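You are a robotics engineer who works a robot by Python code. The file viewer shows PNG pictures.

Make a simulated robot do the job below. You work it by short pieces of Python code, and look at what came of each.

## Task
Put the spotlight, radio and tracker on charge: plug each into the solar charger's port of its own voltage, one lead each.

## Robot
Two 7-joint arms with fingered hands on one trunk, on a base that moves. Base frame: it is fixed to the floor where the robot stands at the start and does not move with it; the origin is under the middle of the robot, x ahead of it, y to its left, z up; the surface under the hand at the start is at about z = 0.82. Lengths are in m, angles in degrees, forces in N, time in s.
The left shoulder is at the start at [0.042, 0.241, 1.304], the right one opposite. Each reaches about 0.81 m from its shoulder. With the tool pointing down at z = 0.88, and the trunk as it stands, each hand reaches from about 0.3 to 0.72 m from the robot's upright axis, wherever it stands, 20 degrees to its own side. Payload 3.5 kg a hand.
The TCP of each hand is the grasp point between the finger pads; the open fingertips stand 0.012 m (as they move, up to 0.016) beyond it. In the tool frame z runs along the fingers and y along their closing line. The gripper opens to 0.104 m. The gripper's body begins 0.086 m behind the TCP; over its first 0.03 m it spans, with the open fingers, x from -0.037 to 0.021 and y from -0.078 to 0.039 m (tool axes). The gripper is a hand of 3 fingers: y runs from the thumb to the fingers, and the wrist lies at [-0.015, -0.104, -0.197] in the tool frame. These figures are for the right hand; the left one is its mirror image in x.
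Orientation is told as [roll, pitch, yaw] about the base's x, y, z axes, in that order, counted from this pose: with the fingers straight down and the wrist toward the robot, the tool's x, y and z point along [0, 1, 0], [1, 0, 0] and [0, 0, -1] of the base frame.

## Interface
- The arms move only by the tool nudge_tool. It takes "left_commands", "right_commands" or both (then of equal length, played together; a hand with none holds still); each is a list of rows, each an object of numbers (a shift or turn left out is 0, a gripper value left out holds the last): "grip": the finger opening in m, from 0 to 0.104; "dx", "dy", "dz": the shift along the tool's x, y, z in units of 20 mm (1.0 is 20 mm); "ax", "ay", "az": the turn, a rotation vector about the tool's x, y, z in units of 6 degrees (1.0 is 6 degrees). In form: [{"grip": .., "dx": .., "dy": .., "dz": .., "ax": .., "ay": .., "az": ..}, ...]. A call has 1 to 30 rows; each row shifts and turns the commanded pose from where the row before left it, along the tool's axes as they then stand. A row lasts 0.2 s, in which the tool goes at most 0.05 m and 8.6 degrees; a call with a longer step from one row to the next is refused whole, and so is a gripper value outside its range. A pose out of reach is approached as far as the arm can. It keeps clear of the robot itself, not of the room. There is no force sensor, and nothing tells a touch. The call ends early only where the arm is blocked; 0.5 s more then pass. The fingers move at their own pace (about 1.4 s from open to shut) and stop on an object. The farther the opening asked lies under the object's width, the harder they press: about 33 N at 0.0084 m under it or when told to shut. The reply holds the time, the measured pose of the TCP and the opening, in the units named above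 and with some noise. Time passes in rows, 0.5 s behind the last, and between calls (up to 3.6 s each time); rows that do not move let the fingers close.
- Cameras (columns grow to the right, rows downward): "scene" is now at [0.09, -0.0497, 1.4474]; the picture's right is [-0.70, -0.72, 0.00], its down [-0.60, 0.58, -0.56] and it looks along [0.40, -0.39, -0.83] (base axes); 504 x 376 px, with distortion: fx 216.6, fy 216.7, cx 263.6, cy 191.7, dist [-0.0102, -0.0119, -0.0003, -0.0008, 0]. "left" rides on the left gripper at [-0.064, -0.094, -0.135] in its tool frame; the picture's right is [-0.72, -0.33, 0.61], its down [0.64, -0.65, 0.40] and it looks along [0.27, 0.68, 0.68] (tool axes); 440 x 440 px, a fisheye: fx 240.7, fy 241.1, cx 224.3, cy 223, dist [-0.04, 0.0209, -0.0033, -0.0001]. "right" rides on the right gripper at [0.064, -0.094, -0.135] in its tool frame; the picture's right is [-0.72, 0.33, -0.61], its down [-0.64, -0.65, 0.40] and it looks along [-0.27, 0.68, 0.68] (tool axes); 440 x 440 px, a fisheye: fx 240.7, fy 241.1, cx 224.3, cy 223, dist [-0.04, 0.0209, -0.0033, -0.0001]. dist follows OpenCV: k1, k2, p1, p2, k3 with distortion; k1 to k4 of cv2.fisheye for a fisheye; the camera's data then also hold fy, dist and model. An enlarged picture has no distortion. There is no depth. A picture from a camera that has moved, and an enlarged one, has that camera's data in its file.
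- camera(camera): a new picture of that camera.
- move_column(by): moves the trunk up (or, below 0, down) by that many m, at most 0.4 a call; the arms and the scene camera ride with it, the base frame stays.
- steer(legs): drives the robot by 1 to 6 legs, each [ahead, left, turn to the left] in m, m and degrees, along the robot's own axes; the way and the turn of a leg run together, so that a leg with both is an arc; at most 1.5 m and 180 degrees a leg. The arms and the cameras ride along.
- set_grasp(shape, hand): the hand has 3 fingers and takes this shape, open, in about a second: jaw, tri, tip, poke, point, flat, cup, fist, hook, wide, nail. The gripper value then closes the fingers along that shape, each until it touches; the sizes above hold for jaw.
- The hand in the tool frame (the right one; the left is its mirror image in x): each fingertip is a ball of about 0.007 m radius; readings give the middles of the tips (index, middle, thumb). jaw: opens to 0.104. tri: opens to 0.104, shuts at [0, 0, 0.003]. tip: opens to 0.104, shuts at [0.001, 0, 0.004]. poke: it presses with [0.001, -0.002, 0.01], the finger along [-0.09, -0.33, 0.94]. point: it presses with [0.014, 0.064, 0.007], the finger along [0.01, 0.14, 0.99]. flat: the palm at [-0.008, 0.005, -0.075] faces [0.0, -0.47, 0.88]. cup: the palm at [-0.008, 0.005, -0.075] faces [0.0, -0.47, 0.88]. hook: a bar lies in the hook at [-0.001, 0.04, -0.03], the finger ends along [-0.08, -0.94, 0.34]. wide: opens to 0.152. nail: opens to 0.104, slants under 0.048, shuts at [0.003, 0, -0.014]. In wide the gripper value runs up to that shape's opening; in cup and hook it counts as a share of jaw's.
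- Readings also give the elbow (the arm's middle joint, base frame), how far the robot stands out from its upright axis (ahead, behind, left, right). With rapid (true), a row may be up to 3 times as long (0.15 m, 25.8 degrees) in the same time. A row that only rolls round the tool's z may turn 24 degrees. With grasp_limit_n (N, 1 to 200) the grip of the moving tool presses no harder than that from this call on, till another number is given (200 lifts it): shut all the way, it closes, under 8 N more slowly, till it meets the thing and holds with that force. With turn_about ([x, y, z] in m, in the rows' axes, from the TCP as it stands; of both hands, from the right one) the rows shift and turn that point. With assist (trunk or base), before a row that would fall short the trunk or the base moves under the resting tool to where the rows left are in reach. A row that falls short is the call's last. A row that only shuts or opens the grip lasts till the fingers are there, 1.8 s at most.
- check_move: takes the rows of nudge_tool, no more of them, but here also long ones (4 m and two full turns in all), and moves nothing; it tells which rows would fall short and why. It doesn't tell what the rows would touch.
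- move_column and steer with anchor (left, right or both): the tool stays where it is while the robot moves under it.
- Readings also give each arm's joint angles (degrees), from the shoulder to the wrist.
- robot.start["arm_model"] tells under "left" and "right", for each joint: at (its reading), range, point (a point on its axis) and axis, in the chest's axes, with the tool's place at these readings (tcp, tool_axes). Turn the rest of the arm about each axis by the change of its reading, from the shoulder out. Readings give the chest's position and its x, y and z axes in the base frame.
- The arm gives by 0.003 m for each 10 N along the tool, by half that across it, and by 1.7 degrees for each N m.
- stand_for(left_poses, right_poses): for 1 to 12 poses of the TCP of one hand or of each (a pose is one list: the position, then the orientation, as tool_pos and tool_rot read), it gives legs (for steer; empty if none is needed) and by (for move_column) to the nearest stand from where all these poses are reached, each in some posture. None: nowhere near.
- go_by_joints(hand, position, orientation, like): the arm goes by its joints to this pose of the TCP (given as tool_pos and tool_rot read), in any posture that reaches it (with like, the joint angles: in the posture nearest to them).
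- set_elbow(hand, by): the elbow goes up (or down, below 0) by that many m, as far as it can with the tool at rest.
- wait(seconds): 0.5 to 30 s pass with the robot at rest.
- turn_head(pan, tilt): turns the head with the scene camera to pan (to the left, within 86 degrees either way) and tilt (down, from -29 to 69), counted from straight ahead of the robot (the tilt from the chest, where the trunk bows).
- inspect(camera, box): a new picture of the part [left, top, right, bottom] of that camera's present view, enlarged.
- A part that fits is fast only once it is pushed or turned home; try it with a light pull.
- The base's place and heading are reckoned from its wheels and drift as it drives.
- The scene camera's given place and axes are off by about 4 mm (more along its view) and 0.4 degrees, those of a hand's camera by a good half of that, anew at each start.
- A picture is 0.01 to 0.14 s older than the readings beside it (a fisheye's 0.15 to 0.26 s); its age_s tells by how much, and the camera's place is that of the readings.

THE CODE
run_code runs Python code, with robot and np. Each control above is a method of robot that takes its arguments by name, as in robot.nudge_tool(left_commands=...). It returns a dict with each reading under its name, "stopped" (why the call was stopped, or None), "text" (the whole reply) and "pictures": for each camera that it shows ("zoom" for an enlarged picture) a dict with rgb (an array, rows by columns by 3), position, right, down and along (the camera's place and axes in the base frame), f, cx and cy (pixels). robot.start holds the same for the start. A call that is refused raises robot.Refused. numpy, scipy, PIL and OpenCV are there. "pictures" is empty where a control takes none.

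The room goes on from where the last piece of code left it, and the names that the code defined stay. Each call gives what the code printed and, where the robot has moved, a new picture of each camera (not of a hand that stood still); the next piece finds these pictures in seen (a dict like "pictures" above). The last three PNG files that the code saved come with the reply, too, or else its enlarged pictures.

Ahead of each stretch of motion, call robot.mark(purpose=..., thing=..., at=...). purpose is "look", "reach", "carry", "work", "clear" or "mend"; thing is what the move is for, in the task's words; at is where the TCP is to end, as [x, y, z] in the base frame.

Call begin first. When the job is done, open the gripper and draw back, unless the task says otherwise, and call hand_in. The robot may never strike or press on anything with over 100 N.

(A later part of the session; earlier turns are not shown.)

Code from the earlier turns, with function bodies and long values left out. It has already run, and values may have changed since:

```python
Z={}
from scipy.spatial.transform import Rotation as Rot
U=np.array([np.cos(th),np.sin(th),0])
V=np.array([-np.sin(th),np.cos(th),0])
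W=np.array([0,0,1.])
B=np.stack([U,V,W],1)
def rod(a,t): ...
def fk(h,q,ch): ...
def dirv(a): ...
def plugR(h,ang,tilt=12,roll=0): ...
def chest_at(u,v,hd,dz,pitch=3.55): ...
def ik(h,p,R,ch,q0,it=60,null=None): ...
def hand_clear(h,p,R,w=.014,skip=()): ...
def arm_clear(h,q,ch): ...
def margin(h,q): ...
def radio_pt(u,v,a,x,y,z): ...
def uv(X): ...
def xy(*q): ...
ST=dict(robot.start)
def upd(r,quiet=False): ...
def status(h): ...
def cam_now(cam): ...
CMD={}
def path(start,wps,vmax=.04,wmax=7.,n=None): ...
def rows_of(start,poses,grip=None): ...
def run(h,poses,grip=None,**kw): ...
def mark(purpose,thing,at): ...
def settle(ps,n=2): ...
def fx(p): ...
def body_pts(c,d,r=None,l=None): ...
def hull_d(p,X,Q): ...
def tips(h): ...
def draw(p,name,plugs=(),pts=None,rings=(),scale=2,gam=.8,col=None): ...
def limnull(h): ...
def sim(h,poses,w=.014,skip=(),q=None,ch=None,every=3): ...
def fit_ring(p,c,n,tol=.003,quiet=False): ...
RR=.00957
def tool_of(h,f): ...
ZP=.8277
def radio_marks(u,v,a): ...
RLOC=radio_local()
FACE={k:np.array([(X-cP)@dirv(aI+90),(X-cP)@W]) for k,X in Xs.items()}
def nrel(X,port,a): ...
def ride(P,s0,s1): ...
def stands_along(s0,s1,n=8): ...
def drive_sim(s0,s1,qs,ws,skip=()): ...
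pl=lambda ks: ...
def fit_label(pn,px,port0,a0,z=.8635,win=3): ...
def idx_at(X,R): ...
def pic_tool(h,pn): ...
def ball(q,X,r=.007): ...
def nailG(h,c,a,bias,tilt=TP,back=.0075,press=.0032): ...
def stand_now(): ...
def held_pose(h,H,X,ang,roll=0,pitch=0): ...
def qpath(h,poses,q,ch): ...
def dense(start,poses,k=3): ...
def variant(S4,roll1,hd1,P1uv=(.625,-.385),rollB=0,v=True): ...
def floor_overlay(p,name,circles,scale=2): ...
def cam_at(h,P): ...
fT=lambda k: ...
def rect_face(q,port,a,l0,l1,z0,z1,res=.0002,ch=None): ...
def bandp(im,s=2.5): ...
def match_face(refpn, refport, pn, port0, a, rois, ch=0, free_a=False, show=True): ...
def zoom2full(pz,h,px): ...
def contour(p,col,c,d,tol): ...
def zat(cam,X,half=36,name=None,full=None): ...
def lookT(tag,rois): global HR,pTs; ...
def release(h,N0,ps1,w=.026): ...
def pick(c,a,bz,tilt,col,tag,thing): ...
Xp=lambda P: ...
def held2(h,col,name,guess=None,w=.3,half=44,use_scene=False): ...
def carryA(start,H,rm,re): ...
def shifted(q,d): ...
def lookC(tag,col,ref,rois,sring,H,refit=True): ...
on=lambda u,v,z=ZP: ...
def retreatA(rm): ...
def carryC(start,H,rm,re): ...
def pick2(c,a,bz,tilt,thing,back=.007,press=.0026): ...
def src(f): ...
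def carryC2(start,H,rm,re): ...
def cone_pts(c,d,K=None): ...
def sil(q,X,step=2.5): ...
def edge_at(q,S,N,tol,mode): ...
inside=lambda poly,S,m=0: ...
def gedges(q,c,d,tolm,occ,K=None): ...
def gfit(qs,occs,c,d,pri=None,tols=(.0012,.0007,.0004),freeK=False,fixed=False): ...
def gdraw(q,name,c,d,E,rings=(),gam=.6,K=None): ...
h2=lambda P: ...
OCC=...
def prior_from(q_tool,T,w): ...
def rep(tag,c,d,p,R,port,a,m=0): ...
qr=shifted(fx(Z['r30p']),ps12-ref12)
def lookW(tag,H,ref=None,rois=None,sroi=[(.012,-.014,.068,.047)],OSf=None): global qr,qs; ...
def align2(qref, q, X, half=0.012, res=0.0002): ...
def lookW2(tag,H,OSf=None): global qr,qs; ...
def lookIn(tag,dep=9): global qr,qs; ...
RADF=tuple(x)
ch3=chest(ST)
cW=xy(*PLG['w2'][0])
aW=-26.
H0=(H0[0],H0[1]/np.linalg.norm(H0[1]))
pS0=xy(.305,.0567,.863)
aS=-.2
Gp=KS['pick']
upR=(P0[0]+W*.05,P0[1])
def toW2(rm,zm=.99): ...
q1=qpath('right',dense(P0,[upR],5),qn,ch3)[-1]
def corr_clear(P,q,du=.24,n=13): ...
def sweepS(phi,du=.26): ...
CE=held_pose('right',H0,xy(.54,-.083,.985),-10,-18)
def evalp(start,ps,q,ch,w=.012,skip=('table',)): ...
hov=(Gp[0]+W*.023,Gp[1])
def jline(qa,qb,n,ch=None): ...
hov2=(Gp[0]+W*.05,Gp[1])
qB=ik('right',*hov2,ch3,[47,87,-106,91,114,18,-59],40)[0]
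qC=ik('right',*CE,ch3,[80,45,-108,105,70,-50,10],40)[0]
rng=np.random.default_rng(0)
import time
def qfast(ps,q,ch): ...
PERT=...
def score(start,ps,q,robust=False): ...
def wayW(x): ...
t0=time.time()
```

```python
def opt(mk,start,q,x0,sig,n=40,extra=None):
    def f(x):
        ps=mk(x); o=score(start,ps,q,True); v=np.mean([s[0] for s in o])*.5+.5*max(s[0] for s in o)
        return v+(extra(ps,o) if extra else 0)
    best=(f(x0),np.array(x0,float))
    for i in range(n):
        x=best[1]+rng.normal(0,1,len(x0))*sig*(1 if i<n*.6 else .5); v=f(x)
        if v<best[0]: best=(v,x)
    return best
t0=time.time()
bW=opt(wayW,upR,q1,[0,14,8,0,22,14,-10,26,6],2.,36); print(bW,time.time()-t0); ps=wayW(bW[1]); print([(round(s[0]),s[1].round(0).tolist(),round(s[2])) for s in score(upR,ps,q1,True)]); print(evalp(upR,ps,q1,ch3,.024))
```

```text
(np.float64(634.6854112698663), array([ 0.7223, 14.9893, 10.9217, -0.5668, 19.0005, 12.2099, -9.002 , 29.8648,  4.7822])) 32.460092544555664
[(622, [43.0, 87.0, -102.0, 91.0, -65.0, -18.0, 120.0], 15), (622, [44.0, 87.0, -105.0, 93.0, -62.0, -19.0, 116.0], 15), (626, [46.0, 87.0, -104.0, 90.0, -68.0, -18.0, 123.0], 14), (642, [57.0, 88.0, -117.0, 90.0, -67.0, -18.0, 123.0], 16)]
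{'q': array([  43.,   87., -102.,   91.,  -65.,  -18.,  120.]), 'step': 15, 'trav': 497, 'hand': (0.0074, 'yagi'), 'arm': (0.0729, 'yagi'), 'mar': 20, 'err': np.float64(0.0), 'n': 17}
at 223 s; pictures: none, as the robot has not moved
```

```python
qP=qpath('right',dense(upR,ps+[Gp,(Gp[0]+W*.022,Gp[1])],2),q1,ch3)[-1]; print(qP.round(0)); U0=(Gp[0]+W*.022,Gp[1])
def wayC(x,start=None,H=None):
    start=start or U0; H=H or H0
    return path(start,[held_pose('right',H,xy(.65,-.385,.90),x[0],x[1],x[2]),held_pose('right',H,xy(.585,-.25,.945),x[3],x[4],x[5]),held_pose('right',H,xy(.56,-.15,.975),x[6],x[7],x[8]),held_pose('right',H,xy(.54,-.083,.985),-10,-18)],vmax=.03,wmax=5.)
ex=lambda ps,o:8*max(0,75-min(s[1][0] for s in o))+2e4*max(0,.035-min(hand_clear('right',*P,.012,('table',))[0] for P in ps))
for x in ([-14,6,6,-4,10,2,-6,0,0],[-14,8,6,-4,8,0,-6,-4,0],[-18,6,6,-8,6,0,-8,-6,0],[-14,8,6,0,12,0,-4,-2,0]):
    ps_=wayC(x); o=score(U0,ps_,qP,True); print(x,len(ps_),[(round(s[0]),s[1].round(0).tolist(),round(s[2])) for s in o],ex(ps_,o))
```

```text
[  43.   86. -102.   90.  -66.  -18.  121.]
[-14, 6, 6, -4, 10, 2, -6, 0, 0] 18 [(637, [75.0, 41.0, -91.0, 116.0, 46.0, -77.0, 29.0], 20), (632, [73.0, 40.0, -90.0, 117.0, 46.0, -79.0, 30.0], 19), (657, [71.0, 42.0, -88.0, 117.0, 44.0, -79.0, 27.0], 21), (646, [75.0, 43.0, -91.0, 116.0, 46.0, -77.0, 28.0], 20)] 1140.289463224262
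[-14, 8, 6, -4, 8, 0, -6, -4, 0] 17 [(631, [72.0, 41.0, -88.0, 116.0, 45.0, -79.0, 27.0], 16), (627, [70.0, 40.0, -87.0, 117.0, 45.0, -80.0, 28.0], 15), (653, [68.0, 42.0, -84.0, 117.0, 43.0, -81.0, 25.0], 17), (644, [71.0, 42.0, -87.0, 116.0, 45.0, -79.0, 26.0], 16)] 1176.9029210556196
[-18, 6, 6, -8, 6, 0, -8, -6, 0] 17 [(598, [72.0, 41.0, -89.0, 116.0, 45.0, -79.0, 27.0], 13), (598, [71.0, 40.0, -88.0, 117.0, 45.0, -80.0, 29.0], 13), (614, [69.0, 42.0, -86.0, 117.0, 44.0, -80.0, 26.0], 14), (602, [73.0, 43.0, -89.0, 116.0, 46.0, -78.0, 27.0], 13)] 1178.4436749755587
[-14, 8, 6, 0, 12, 0, -4, -2, 0] 18 [(771, [76.0, 41.0, -93.0, 116.0, 46.0, -77.0, 29.0], 38), (747, [73.0, 40.0, -91.0, 117.0, 46.0, -78.0, 30.0], 34), (807, [72.0, 42.0, -88.0, 117.0, 44.0, -79.0, 27.0], 42), (786, [74.0, 43.0, -90.0, 116.0, 46.0, -78.0, 27.0], 40)] 1108.583031236265
at 223 s; pictures: none, as the robot has not moved
```

```python
def wayW(x): return path(upR,[(xy(.572,-.05,.98),plugR('right',x[0],x[1],x[2])),(xy(.605,-.20,.972),plugR('right',x[3],x[4],x[5])),(xy(.645,-.35,.925),plugR('right',x[6],x[7],x[8])),(Gp[0]+W*.05+V*.012-U*.004,plugR('right',aW+3,26,0)),hov],vmax=.04)
exW=lambda ps,o:2e4*max(0,.03-min(hand_clear('right',*P,.024,('table','aerial','rail','knobs','radio'))[0] for P in ps))
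t0=time.time(); bW=opt(wayW,upR,q1,bW[1],2.,30,exW); print(bW,time.time()-t0); ps=wayW(bW[1]); print([(round(s[0]),s[1].round(0).tolist(),round(s[2])) for s in score(upR,ps,q1,True)]); sim('right',ps,w=.024,skip=('table',),q=q1,every=1)
```

```text
(np.float64(627.5448891812441), array([  2.322 ,  14.6166,   9.2691,  -4.5483,  19.8783,  15.1102, -13.363 ,  28.4837,   7.8878])) 28.954272270202637
[(618, [45.0, 87.0, -103.0, 91.0, -65.0, -18.0, 121.0], 16), (615, [46.0, 87.0, -106.0, 93.0, -62.0, -19.0, 117.0], 15), (632, [48.0, 87.0, -107.0, 90.0, -68.0, -18.0, 123.0], 17), (627, [61.0, 88.0, -121.0, 90.0, -67.0, -18.0, 123.0], 15)]
0 [0.541 0.061 0.973] [ 81.  31. -97.  85.  73. -38.   9.] e 0.0 elb [ 0.55 -0.32  1.24] (0.0152, 'aerial', 7) (0.1179, 'yagi', 16)
1 [0.552 0.025 0.976] [ 81.  39. -99.  96.  63. -35.  15.] e 0.0 elb [ 0.55 -0.36  1.25] (0.0402, 'aerial', 2) (0.1233, 'yagi', 16)
2 [ 0.562 -0.012  0.979] [ 79.  48. -99. 104.  52. -33.  18.] e 0.0 elb [ 0.55 -0.41  1.25] (0.0527, 'knobs', 0) (0.1137, 'yagi', 1)
3 [ 0.572 -0.049  0.98 ] [ 76.  56. -98. 111.  42. -30.  21.] e 0.0 elb [ 0.55 -0.45  1.24] (0.0341, 'yagi', 17) (0.1022, 'yagi', 0)
4 [ 0.58  -0.086  0.979] [ 73.  63. -96. 115.  36. -28.  23.] e 0.0 elb [ 0.53 -0.49  1.25] (0.037, 'yagi', 17) (0.1013, 'yagi', 0)
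5 [ 0.588 -0.124  0.978] [ 69.  70. -95. 118.  30. -25.  26.] e 0.0 elb [ 0.52 -0.52  1.25] (0.04, 'yagi', 17) (0.1007, 'yagi', 0)
6 [ 0.596 -0.161  0.975] [ 64.  77. -92. 120.  22. -20.  32.] e 0.0 elb [ 0.5  -0.55  1.26] (0.0429, 'yagi', 17) (0.0999, 'yagi', 0)
7 [ 0.605 -0.198  0.972] [ 56.  83. -88. 121.   8. -15.  42.] e 0.0 elb [ 0.48 -0.58  1.27] (0.0444, 'charger', 8) (0.099, 'yagi', 1)
8 [ 0.614 -0.235  0.966] [ 51.  88. -86. 121.  -1. -15.  50.] e 0.0 elb [ 0.47 -0.6   1.28] (0.0443, 'charger', 0) (0.1005, 'yagi', 0)
9 [ 0.623 -0.271  0.956] [ 48.  91. -87. 121. -16. -15.  63.] e 0.0 elb [ 0.46 -0.61  1.29] (0.043, 'charger', 0) (0.106, 'yagi', 0)
10 [ 0.632 -0.306  0.943] [ 47.  93. -90. 119. -31. -15.  76.] e 0.0 elb [ 0.45 -0.61  1.3 ] (0.0497, 'charger', 1) (0.1159, 'yagi', 0)
11 [ 0.642 -0.34   0.929] [ 47.  94. -94. 116. -43. -17.  87.] e 0.0 elb [ 0.45 -0.62  1.3 ] (0.0667, 'charger', 2) (0.1295, 'yagi', 0)
12 [ 0.652 -0.374  0.915] [ 47.  95. -96. 112. -49. -17.  95.] e 0.0 elb [ 0.45 -0.62  1.3 ] (0.0893, 'charger', 2) (0.1496, 'yagi', 0)
13 [ 0.664 -0.407  0.898] [ 48.  95. -99. 106. -55. -15. 103.] e 0.0 elb [ 0.45 -0.62  1.3 ] (0.0909, 'rail', 0) (0.1725, 'yagi', 0)
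14 [ 0.674 -0.437  0.877] [  48.   93. -101.  100.  -61.  -14.  111.] e 0.0 elb [ 0.45 -0.61  1.29] (0.0699, 'rail', 1) (0.1888, 'yagi', 21)
15 [ 0.681 -0.459  0.847] [  46.   89. -103.   93.  -64.  -16.  118.] e 0.0 elb [ 0.46 -0.6   1.27] (0.0465, 'rail', 6) (0.1709, 'table', 0)
16 [ 0.683 -0.463  0.835] [  45.   87. -104.   91.  -65.  -18.  121.] e 0.0 elb [ 0.46 -0.6   1.27] (0.0402, 'rail', 6) (0.159, 'table', 0)
rows 17 worst hand (0.0152, 'aerial', 7, 0) arm (0.099, 'yagi', 1, 7) err 0.0 margin 23
at 223 s; pictures: none, as the robot has not moved
```

```python
mark('clear','radio',upR[0])
P0=CMD['right']; rows=[dict(grip=.152)]+rows_of(P0,path(P0,[upR],vmax=.02),.152)
r=upd(robot.nudge_tool(right_commands=rows)); 
if not r['stopped']:
    CMD['right']=upR; status('right')
    mark('reach','other plug of the white lead',hov[0])
    r=upd(robot.set_grasp(shape='nail',hand='right')); 
    ps=wayW(bW[1]); r=run('right',settle(ps,2),grip=.024)
Z['sR10']=zat('scene',radio_pt(*RADF,0,-.01,.90),34,'sR10'); draw(fx(Z['sR10']),'b',pts=np.vstack([radio_marks(*RADF),radio_pt(*RADF,*RLOC['bFR'])]),gam=.7)
f=cam_now('right'); Z['r39']=zat('right',cW,55,'r39',f); q=fx(Z['r39']); gdraw(q,'a',cW,dirv(aW),([],[]),gam=.7)
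```

```text
right uvz [0.537  0.0741 0.9704] rot [0.1, 0.1, 69.3] w 0.151 q [ 80.   27.8 -95.7  81.3  75.8 -39.6   6.6] elb [ 0.5399 -0.3005  1.2399] (0.1146, 'aerial', 0)
right uvz [ 0.6827 -0.4636  0.8352] rot [-26.1, -0.3, 44.1] w 0.0239 q [ 39.6  86.6 -98.1  90.5 -66.7 -17.7 121.3] elb [ 0.4628 -0.6031  1.2643] (0.1582, 'table', 0)
  lag uvz mm [-0.1 -0.5 -0.3] deg [ 0.23 -0.22  0.25]
at 231 s; pictures: scene, right, b.png, a.png
```

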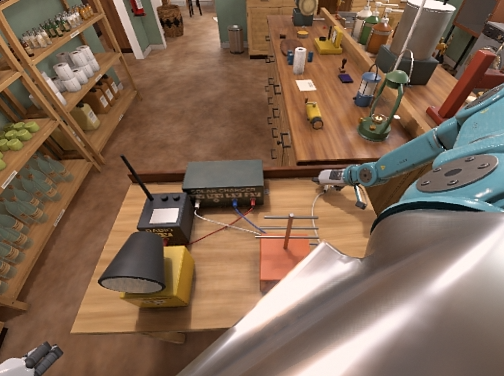

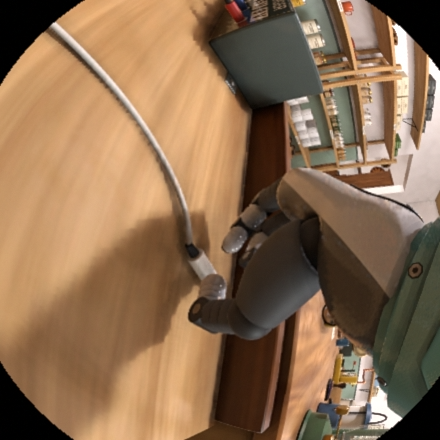

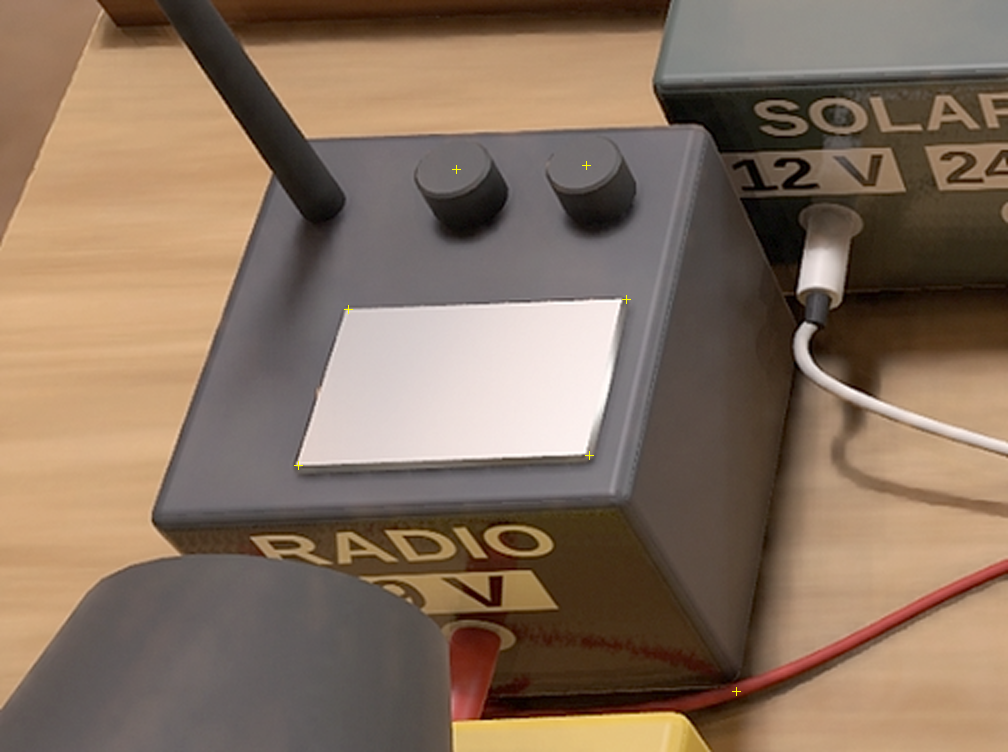

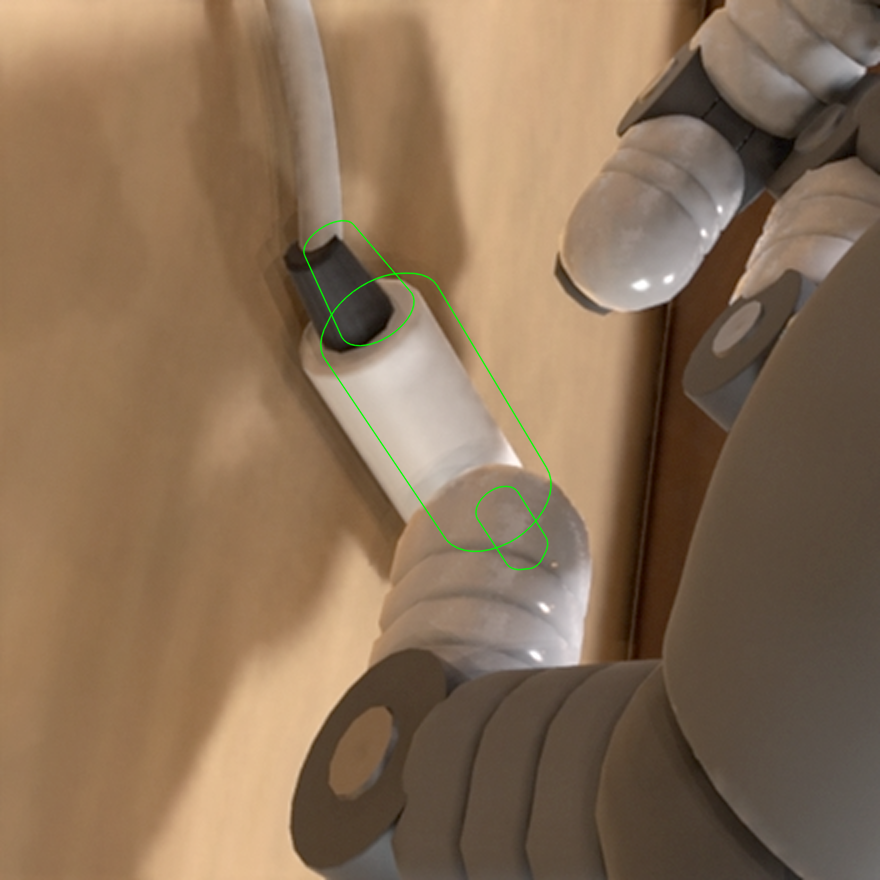

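```python
OT=[h2([(370,680),(385,590),(400,530),(430,490),(470,464),(520,462),(565,490),(595,560),(595,700)])]
zpri=lambda z0,wz=1e4:(lambda c,d:np.array([(c[2]-z0)*wz,d[2]*300]))
p,R=Z['r39']['TOOL']; print('pic-cmd',((p-CMD['right'][0])@B*1000).round(1))
c0=cW-dirv(aW+90)*.003
for nm_,pri in (('z fixed',zpri(ZP)),('z free',zpri(ZP,1)),('z -1',zpri(ZP-.001)),('z -2',zpri(ZP-.002))):
    c,d,K,E,m=gfit([q],[OT],c0,dirv(aW),pri,tols=(.002,.001,.0005)); print(nm_,uv(c),'head %.1f'%np.degrees(np.arctan2(d@V,d@U)),'rel',nrel(c,cW,aW).round(1),round(m,3))
c,d,K,E,m=gfit([q],[OT],c0,dirv(aW),zpri(ZP,1),tols=(.002,.001,.0005)); gdraw(q,'a',c,d,E[0],gam=.7)
Z['s39']=zat('scene',cW+W*.01,22,'s39'); gdraw(fx(Z['s39']),'b',cW,dirv(aW),([],[])); T=tips('right'); print([uv(t) for t in T])
draw(fx(Z['s39']),'c',plugs=[(c,d)],rings=[(t,(fx(Z['s39'])['position']-t)/np.linalg.norm(fx(Z['s39'])['position']-t),.007) for t in (T[0],T[2])]);
```

```text
pic-cmd [-0.3 -1.  -1. ]
z fixed [ 0.6778 -0.4645  0.8277] head -26.9 rel [-2.  -2.9  0. ] 0.093
z free [ 0.676  -0.465   0.8291] head -26.8 rel [-3.4 -4.2  1.4] 0.057
z -1 [ 0.6791 -0.4641  0.8267] head -27.0 rel [-1. -2. -1.] 0.113
z -2 [ 0.6803 -0.4638  0.8257] head -27.3 rel [-0.  -1.2 -2. ] 0.113
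[array([ 0.6845, -0.4438,  0.8468]), array([ 0.6688, -0.4607,  0.8819]), array([ 0.6647, -0.4781,  0.8472])]
at 231 s; pictures: a.png, b.png, c.png
```

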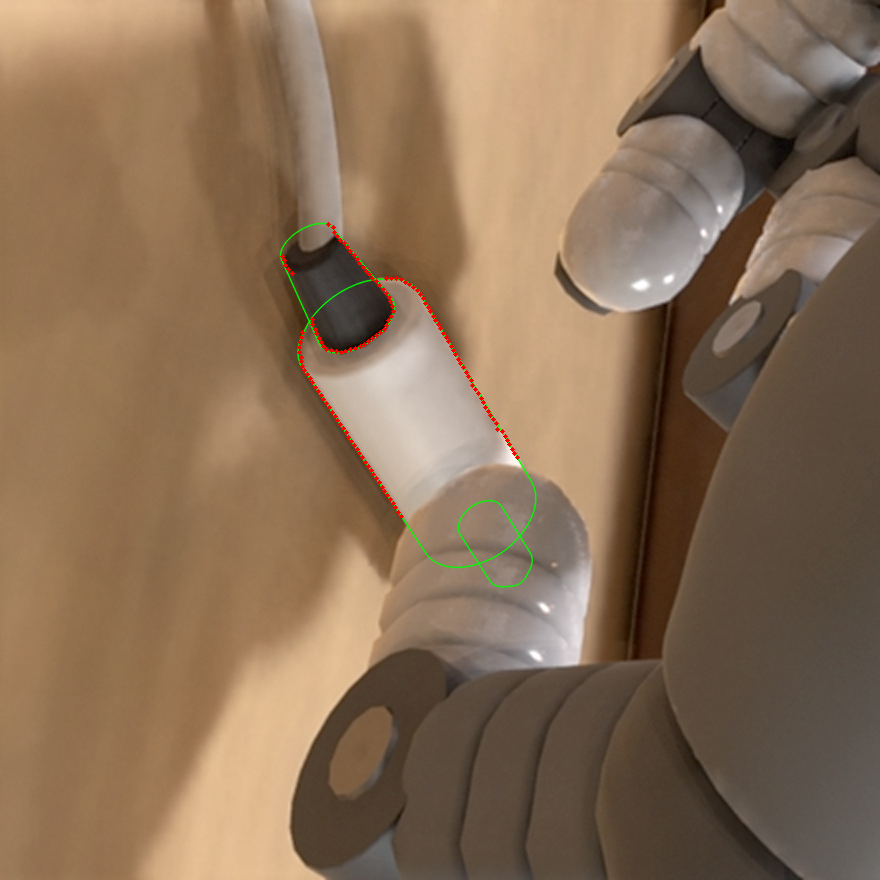

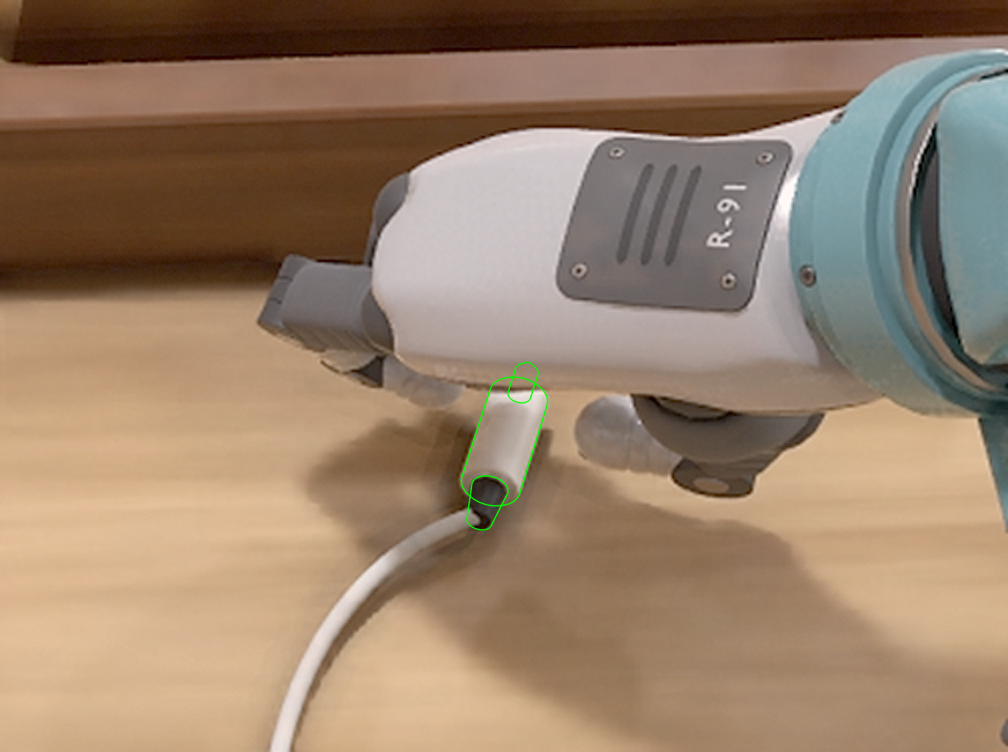

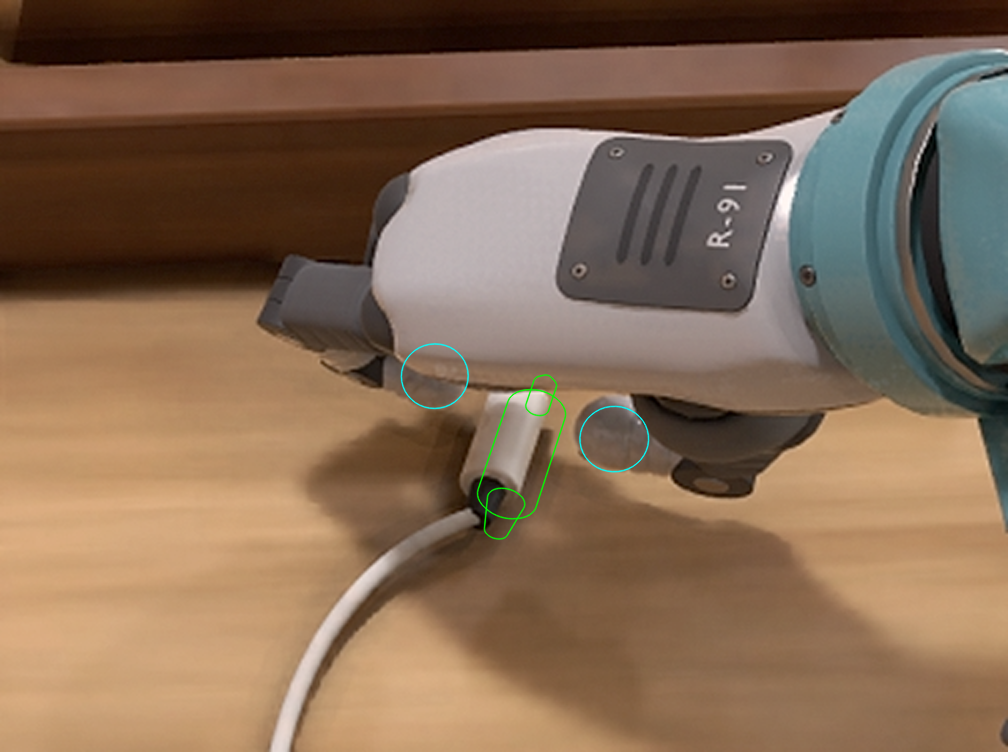

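```python
cW2=xy(.6794,-.4632,ZP); aW=-26.7
pick2(cW2,aW,.0003,26,'other plug of the white lead')
f=cam_now('right'); p,R=tool_of('right',f); Z['r40p']=zat('right',p+R@np.array([-.006,-.0015,-.009]),44,'r40p',f); q=fx(Z['r40p'])
t_=np.radians(26); c,d,K,E,m=gfit([q],[OCC],p+R@np.array([-.0027,-.002,-.0113]),R@np.array([-np.cos(t_),-.02,np.sin(t_)]),None,tols=(.0015,.001,.0005)); rep('held',c,d,p,R,cW2,aW,m); gdraw(q,'a',c,d,E[0]); draw(fx(Z['r28p']),'b',gam=.6);
```

```text
right uvz [ 0.6819 -0.4623  0.8157] rot [-26.3, -0.5, 42.9] w 0.0248 q [ 37.9  83.2 -98.5  87.  -67.1 -20.1 123.1] elb [ 0.4694 -0.5942  1.2506] (0.1389, 'table', 0)
  lag uvz mm [0.6 1.3 3.2] deg [ 0.31 -0.49 -0.25]
[[0.0016, 0.0189, -0.0141], [-0.0081, -0.0032, -0.048], [0.0018, -0.0199, -0.0159]]
0.0172 [[0.0037, 0.014, -0.0139], [-0.0077, -0.005, -0.0478], [0.0014, -0.0155, -0.0154]]
0.0099 [[0.0027, 0.0116, -0.0138], [-0.0076, -0.0028, -0.0518], [0.0026, -0.0119, -0.0159]]
  lag uvz mm [1.1 1.4 3.6] deg [ 0.45 -0.45 -0.15]
held [-0.0025 -0.0032 -0.0121] [-0.9019 -0.0289  0.4309] head -2.0 pitch 0.6 tip [23.19 -0.54  0.01] 0.051
at 234 s; pictures: scene, right, a.png, b.png
```

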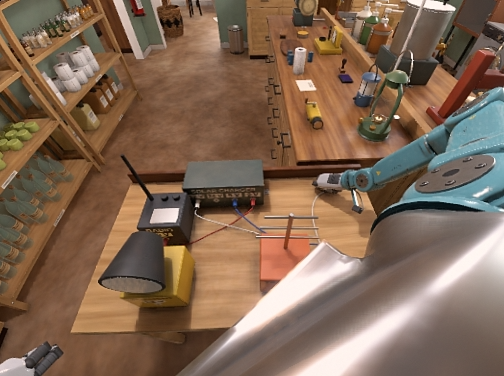

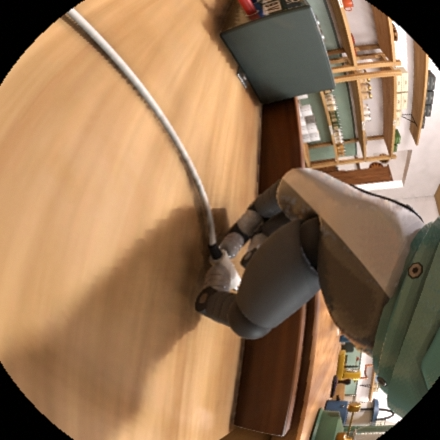

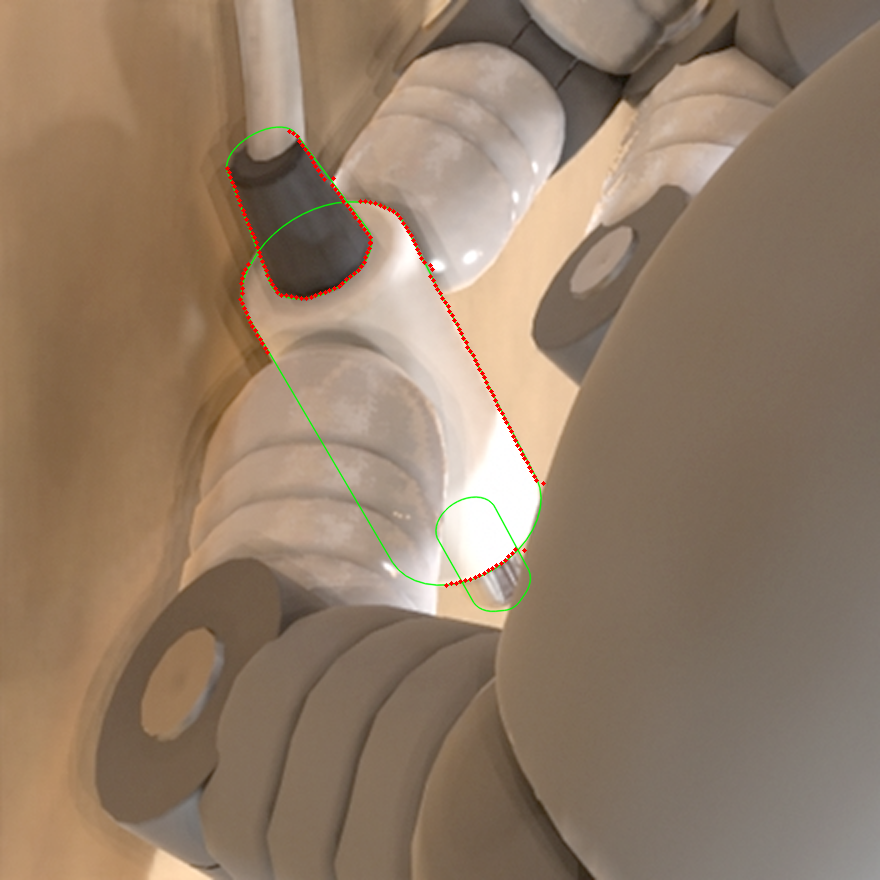

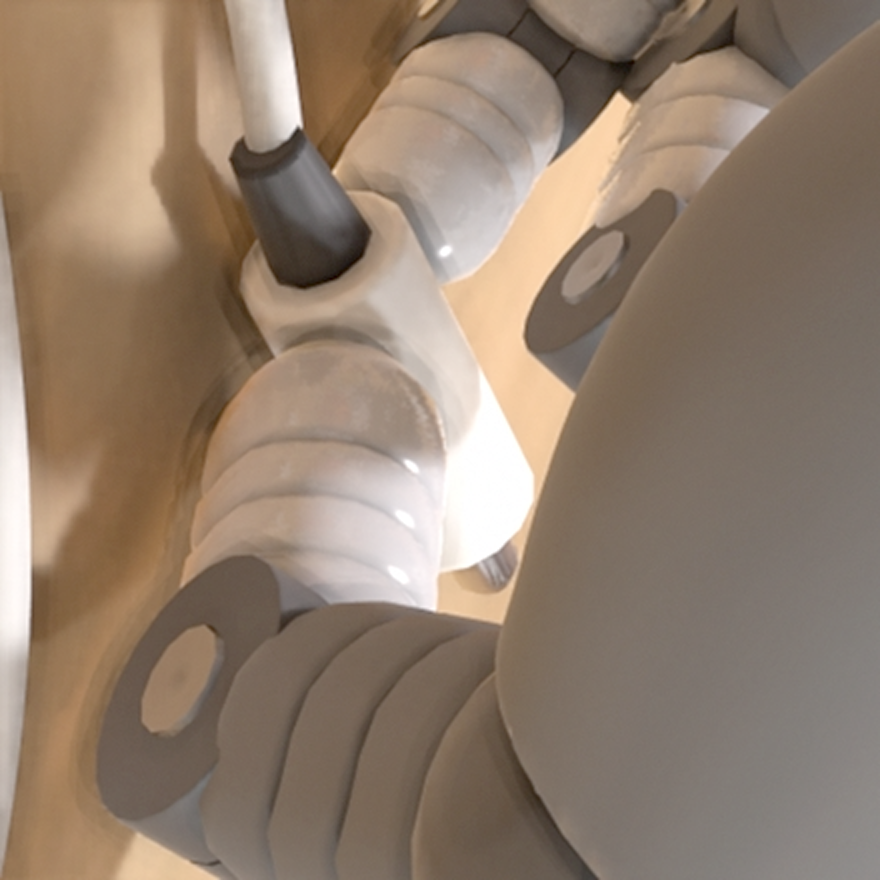

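```python
P0=CMD['right']; up=[(P0[0]+W*z,P0[1]) for z in (.006,.014,.022)]; U0=up[-1]
qP=qpath('right',dense(P0,up),np.array(ST['right_joint angles'],float),ch3)[-1]
def wayC(x,start=None,H=None):
    start=start or U0; H=H or H0
    return path(start,[held_pose('right',H,xy(.675,-.385,.915),x[0],x[1],x[2]),held_pose('right',H,xy(.635,-.25,.975),x[3],x[4],x[5]),held_pose('right',H,xy(.615,-.115,.985),x[6],x[7],x[8]),held_pose('right',H,xy(.575,-.078,.985),-10,-17),held_pose('right',H,xy(.54,-.083,.985),-10,-18)],vmax=.03,wmax=5.)
ex=lambda ps,o:8*max(0,75-min(s[1][0] for s in o))+2e4*max(0,.035-min(hand_clear('right',*P,.012,('table',))[0] for P in ps))
t0=time.time(); bC=opt(wayC,U0,qP,[-18,6,6,-8,6,0,-8,-8,0],2.,30,ex); print(bC,time.time()-t0); ps=wayC(bC[1]); print([(round(s[0]),s[1].round(0).tolist(),round(s[2])) for s in score(U0,ps,qP,True)]); qE=sim('right',ps,w=.012,skip=('table',),q=qP,every=1)
```

```text
(np.float64(657.2976717313275), array([-18.0177,   1.8171,  11.0104, -12.5705,   7.6717,   0.6221, -11.2381, -10.7056,  -2.609 ])) 29.77511739730835
[(572, [69.0, 41.0, -84.0, 116.0, 44.0, -80.0, 25.0], 13), (573, [67.0, 40.0, -84.0, 117.0, 44.0, -82.0, 26.0], 12), (585, [65.0, 42.0, -81.0, 117.0, 42.0, -83.0, 24.0], 13), (579, [69.0, 42.0, -84.0, 116.0, 44.0, -81.0, 25.0], 14)]
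0 [ 0.679 -0.456  0.841] [ 40.  87. -98.  93. -60. -18. 114.] e 0.0 elb [ 0.46 -0.6   1.27] (0.0455, 'rail', 6) (0.1635, 'table', 0)
1 [ 0.673 -0.434  0.86 ] [ 42.  89. -97.  99. -50. -19. 101.] e 0.0 elb [ 0.46 -0.61  1.28] (0.0616, 'rail', 6) (0.1795, 'table', 0)
2 [ 0.667 -0.411  0.877] [ 44.  91. -96. 105. -41. -20.  89.] e 0.0 elb [ 0.45 -0.61  1.29] (0.0788, 'rail', 1) (0.1624, 'yagi', 0)
3 [ 0.66  -0.388  0.893] [ 44.  92. -95. 110. -33. -21.  78.] e 0.0 elb [ 0.45 -0.61  1.29] (0.0933, 'rail', 0) (0.1437, 'yagi', 0)
4 [ 0.652 -0.363  0.908] [ 45.  92. -93. 114. -25. -22.  69.] e 0.0 elb [ 0.45 -0.61  1.29] (0.0756, 'charger', 2) (0.1287, 'yagi', 0)
5 [ 0.644 -0.339  0.923] [ 46.  92. -90. 117. -14. -21.  60.] e 0.0 elb [ 0.45 -0.61  1.29] (0.0588, 'charger', 2) (0.1174, 'yagi', 0)
6 [ 0.635 -0.314  0.938] [ 47.  92. -88. 120.  -4. -22.  52.] e 0.0 elb [ 0.45 -0.61  1.29] (0.0508, 'charger', 2) (0.1077, 'yagi', 0)
7 [ 0.627 -0.289  0.95 ] [ 48.  91. -85. 122.   5. -23.  45.] e 0.0 elb [ 0.46 -0.61  1.29] (0.0434, 'charger', 1) (0.1007, 'yagi', 0)
8 [ 0.619 -0.262  0.96 ] [ 49.  89. -83. 124.  13. -24.  39.] e 0.0 elb [ 0.46 -0.6   1.28] (0.0424, 'charger', 0) (0.0966, 'yagi', 0)
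9 [ 0.612 -0.234  0.966] [ 51.  85. -82. 124.  21. -28.  33.] e 0.0 elb [ 0.48 -0.59  1.27] (0.0398, 'yagi', 17) (0.0962, 'yagi', 0)
10 [ 0.608 -0.205  0.969] [ 56.  79. -81. 124.  31. -38.  24.] e 0.0 elb [ 0.49 -0.56  1.26] (0.037, 'yagi', 17) (0.0998, 'yagi', 0)
11 [ 0.605 -0.176  0.972] [ 60.  71. -80. 122.  38. -47.  20.] e 0.0 elb [ 0.51 -0.53  1.24] (0.0356, 'yagi', 17) (0.1042, 'yagi', 0)
12 [ 0.601 -0.146  0.974] [ 63.  64. -80. 118.  43. -54.  18.] e 0.0 elb [ 0.53 -0.5   1.23] (0.0359, 'yagi', 17) (0.1082, 'yagi', 0)
13 [ 0.595 -0.117  0.975] [ 66.  56. -81. 113.  47. -62.  16.] e 0.0 elb [ 0.54 -0.46  1.22] (0.0371, 'yagi', 17) (0.1119, 'yagi', 0)
14 [ 0.58  -0.092  0.975] [ 68.  49. -82. 110.  47. -68.  17.] e 0.0 elb [ 0.54 -0.42  1.22] (0.0426, 'yagi', 17) (0.106, 'yagi', 2)
15 [ 0.556 -0.075  0.974] [ 69.  43. -83. 110.  46. -75.  19.] e 0.0 elb [ 0.54 -0.39  1.21] (0.0533, 'yagi', 17) (0.094, 'yagi', 3)
16 [ 0.527 -0.077  0.974] [ 69.  41. -84. 114.  45. -79.  24.] e 0.0 elb [ 0.54 -0.38  1.21] (0.054, 'yagi', 17) (0.0796, 'yagi', 3)
17 [ 0.517 -0.08   0.974] [ 69.  41. -84. 116.  44. -81.  25.] e 0.0 elb [ 0.54 -0.38  1.21] (0.0532, 'yagi', 16) (0.0752, 'yagi', 3)
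rows 18 worst hand (0.0356, 'yagi', 17, 11) arm (0.0752, 'yagi', 3, 17) err 0.0 margin 20
at 234 s; pictures: none, as the robot has not moved
```

```python
mark('carry','white lead plug to the spotlight',ps[-1][0])
r=run('right',settle(up+ps,1)); print(ST['right_fingertips'])
def inhand(tag,H,occ=None,w=.15):
    global qr
    f=cam_now('right'); p,R=tool_of('right',f); Z['r'+tag+'p']=zat('right',p+R@np.array([-.006,-.0015,-.009]),44,'r'+tag+'p',f); qr=fx(Z['r'+tag+'p']); best=None; T=np.array(ST['right_fingertips'])
    piv=H[0]-H[1]*.007
    for tl in (0,-5,-10,5):
      for yw in (0,-5,5):
        dt=rod(np.array([0,1.,0]),np.radians(tl))@rod(np.array([0,0,1.]),np.radians(yw))@H[1]
        try: c,d,K,E,m=gfit([qr],[occ or OCC],p+R@(piv+dt*.007),R@dt,prior_from((p,R),T,w),tols=(.0015,.0008,.0004))
        except Exception as e: continue
        n=(np.abs(hull_d(qr,body_pts(c,d),E[0][0])+.25)/E[0][2]<.1).sum()+(np.abs(hull_d(qr,cone_pts(c,d),E[0][1]))/E[0][2]<.1).sum() if len(E[0][0]) and len(E[0][1]) else 0
        if best is None or n>best[0]: best=(n,c,d,E,m)
    n,c,d,E,m=best; rep('held n=%d'%n,c,d,p,R,pS0,aS,m); gdraw(qr,'a',c,d,E[0]); return ((c-p)@R,d@R),f
Hn,f=inhand('41',H0)
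Z['s41']=zat('scene',xy(.46,-.22,.9),95,'s41'); draw(fx(Z['s41']),'b');
```

```text
right uvz [ 0.5154 -0.0797  0.9756] rot [-19.7, 17.9, 60.4] w 0.0082 q [ 72.9  41.1 -88.9 116.4  45.4 -78.5  28. ] elb [ 0.547  -0.3749  1.2215] (0.0785, 'yagi', 2)
  lag uvz mm [-1.9  0.5  1.2] deg [ 0.16  0.08 -0.09]
[[0.0032, 0.0104, -0.0144], [-0.0077, -0.0019, -0.0594], [0.0015, -0.0135, -0.015]]
held n=140 [-0.0024 -0.004  -0.0122] [-0.9499 -0.0166  0.3123] head -9.8 pitch 1.7 tip [ 232.3  -139.97  126.28] 0.04
at 239 s; pictures: scene, right, a.png, b.png
```

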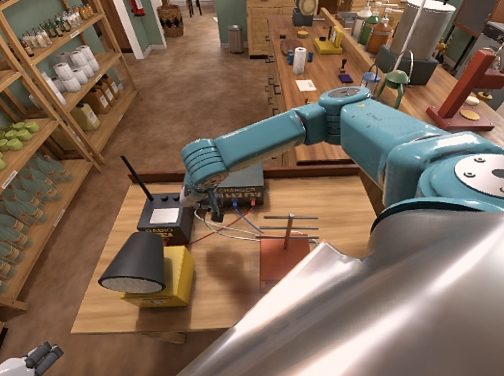

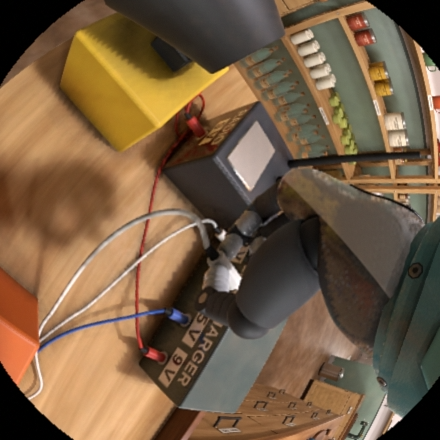

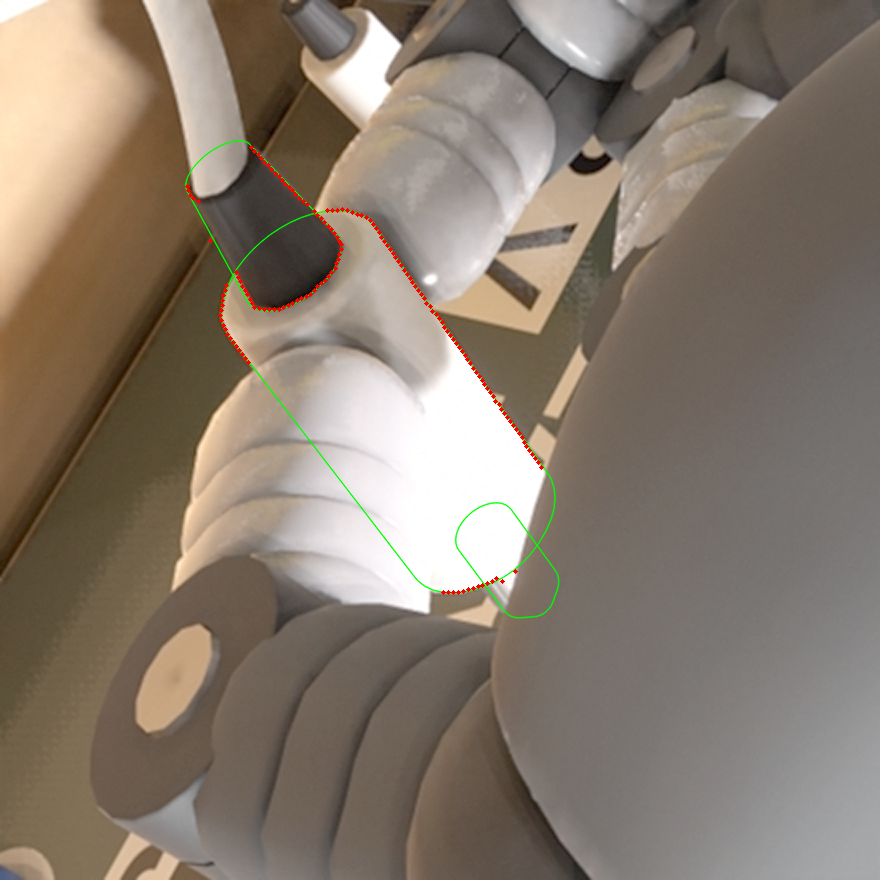

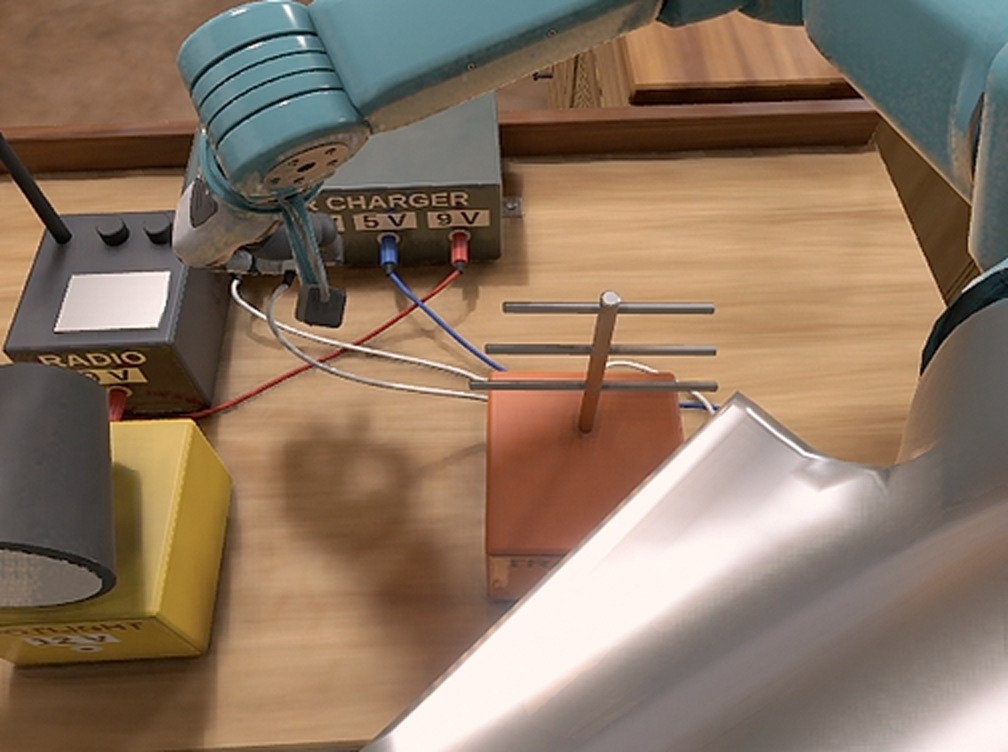

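```python
HW=(np.array([-.0033,-.0026,-.0105]),Hn[1])
Z['lS41']=zat('left',pS0+W*.022,62,'lS41'); cS,rS,_=fit_ring(Z['lS41'],pS0,dirv(aS),.004); draw(fx(Z['lS41']),'a',rings=[(cS,dirv(aS),RR)],gam=.7)
Z['sS41']=zat('scene',pS0+W*.022,30,'sS41'); draw(fx(Z['sS41']),'b',rings=[(pS0,dirv(aS),RR)],gam=.7)
print(FACE)
s0=stand_now(); qs_={'right':np.array(ST['right_joint angles'],float),'left':np.array(ST['left_joint angles'],float)}
S6=(s0[0]-.27,s0[1]-.057,s0[2]); 
def drive_sim2(s0,s1,n=15):
    dz=ST['chest position'][2]-1.3052
    for s in stands_along(s0,s1,n):
        ch=chest_at(*s,dz); p,R,P,A=fk('right',qs_['right'],ch); pl_,Rl,_,_=fk('left',qs_['left'],ch)
        print(np.round(s,3),uv(p).round(3),hand_clear('right',p,R,.012,('table',)),arm_clear('right',qs_['right'],ch),'left',hand_clear('left',pl_,Rl,.026)[:2])
drive_sim2(s0,S6)
```

```text
ring [0.305  0.0573 0.8623] r 9.65 mad 0.05 90
{'RT': array([0.0363, 0.0594]), 'RB': array([0.0363, 0.0433]), 'DT': array([0.0024, 0.0594]), 'DB': array([0.0025, 0.0434]), 'lTL': array([0.0261, 0.0354]), 'lBL': array([0.0261, 0.0135]), 'lTR': array([-0.0261,  0.0354]), 'lBR': array([-0.0261,  0.0135]), 'o': array([0., 0.])}
[ 0.073 -0.219 38.55 ] [ 0.514 -0.08   0.976] (0.0529, 'yagi', 16) (0.0776, 'yagi', 2) left (0.1075, 'lamp')
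[ 0.054 -0.223 38.55 ] [ 0.495 -0.085  0.976] (0.0529, 'yagi', 16) (0.0684, 'yagi', 2) left (0.123, 'lamp')
[ 0.035 -0.227 38.55 ] [ 0.476 -0.089  0.976] (0.0567, 'lamp', 3) (0.062, 'yagi', 2) left (0.1395, 'lamp')
[ 0.015 -0.231 38.55 ] [ 0.457 -0.093  0.976] (0.0466, 'lamp', 2) (0.059, 'yagi', 3) left (0.1567, 'lamp')
[-0.004 -0.235 38.55 ] [ 0.437 -0.097  0.976] (0.0421, 'lamp', 2) (0.0585, 'yagi', 2) left (0.1744, 'lamp')
[-0.023 -0.239 38.55 ] [ 0.418 -0.101  0.976] (0.0432, 'lamp', 2) (0.06, 'yagi', 3) left (0.1925, 'lamp')
[-0.043 -0.243 38.55 ] [ 0.399 -0.105  0.976] (0.0431, 'lamp', 2) (0.0632, 'yagi', 5) left (0.2109, 'lamp')
[-0.062 -0.247 38.55 ] [ 0.379 -0.109  0.976] (0.043, 'lamp', 2) (0.0663, 'yagi', 7) left (0.2295, 'lamp')
[-0.081 -0.251 38.55 ] [ 0.36  -0.113  0.976] (0.0429, 'lamp', 2) (0.0696, 'yagi', 8) left (0.2482, 'lamp')
[-0.1   -0.255 38.55 ] [ 0.341 -0.117  0.976] (0.0429, 'lamp', 2) (0.0752, 'yagi', 8) left (0.2671, 'lamp')
[-0.12  -0.259 38.55 ] [ 0.322 -0.121  0.976] (0.0428, 'lamp', 2) (0.0834, 'yagi', 8) left (0.2861, 'lamp')
[-0.139 -0.264 38.55 ] [ 0.302 -0.125  0.976] (0.048, 'lamp', 2) (0.0935, 'yagi', 9) left (0.3051, 'lamp')
[-0.158 -0.268 38.55 ] [ 0.283 -0.129  0.976] (0.0594, 'lamp', 2) (0.1054, 'yagi', 9) left (0.3243, 'lamp')
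[-0.178 -0.272 38.55 ] [ 0.264 -0.133  0.976] (0.0739, 'lamp', 2) (0.1187, 'yagi', 9) left (0.341, 'table')
[-0.197 -0.276 38.55 ] [ 0.244 -0.137  0.976] (0.0901, 'lamp', 7) (0.1332, 'yagi', 9) left (0.3577, 'table')
at 239 s; pictures: a.png, b.png
```

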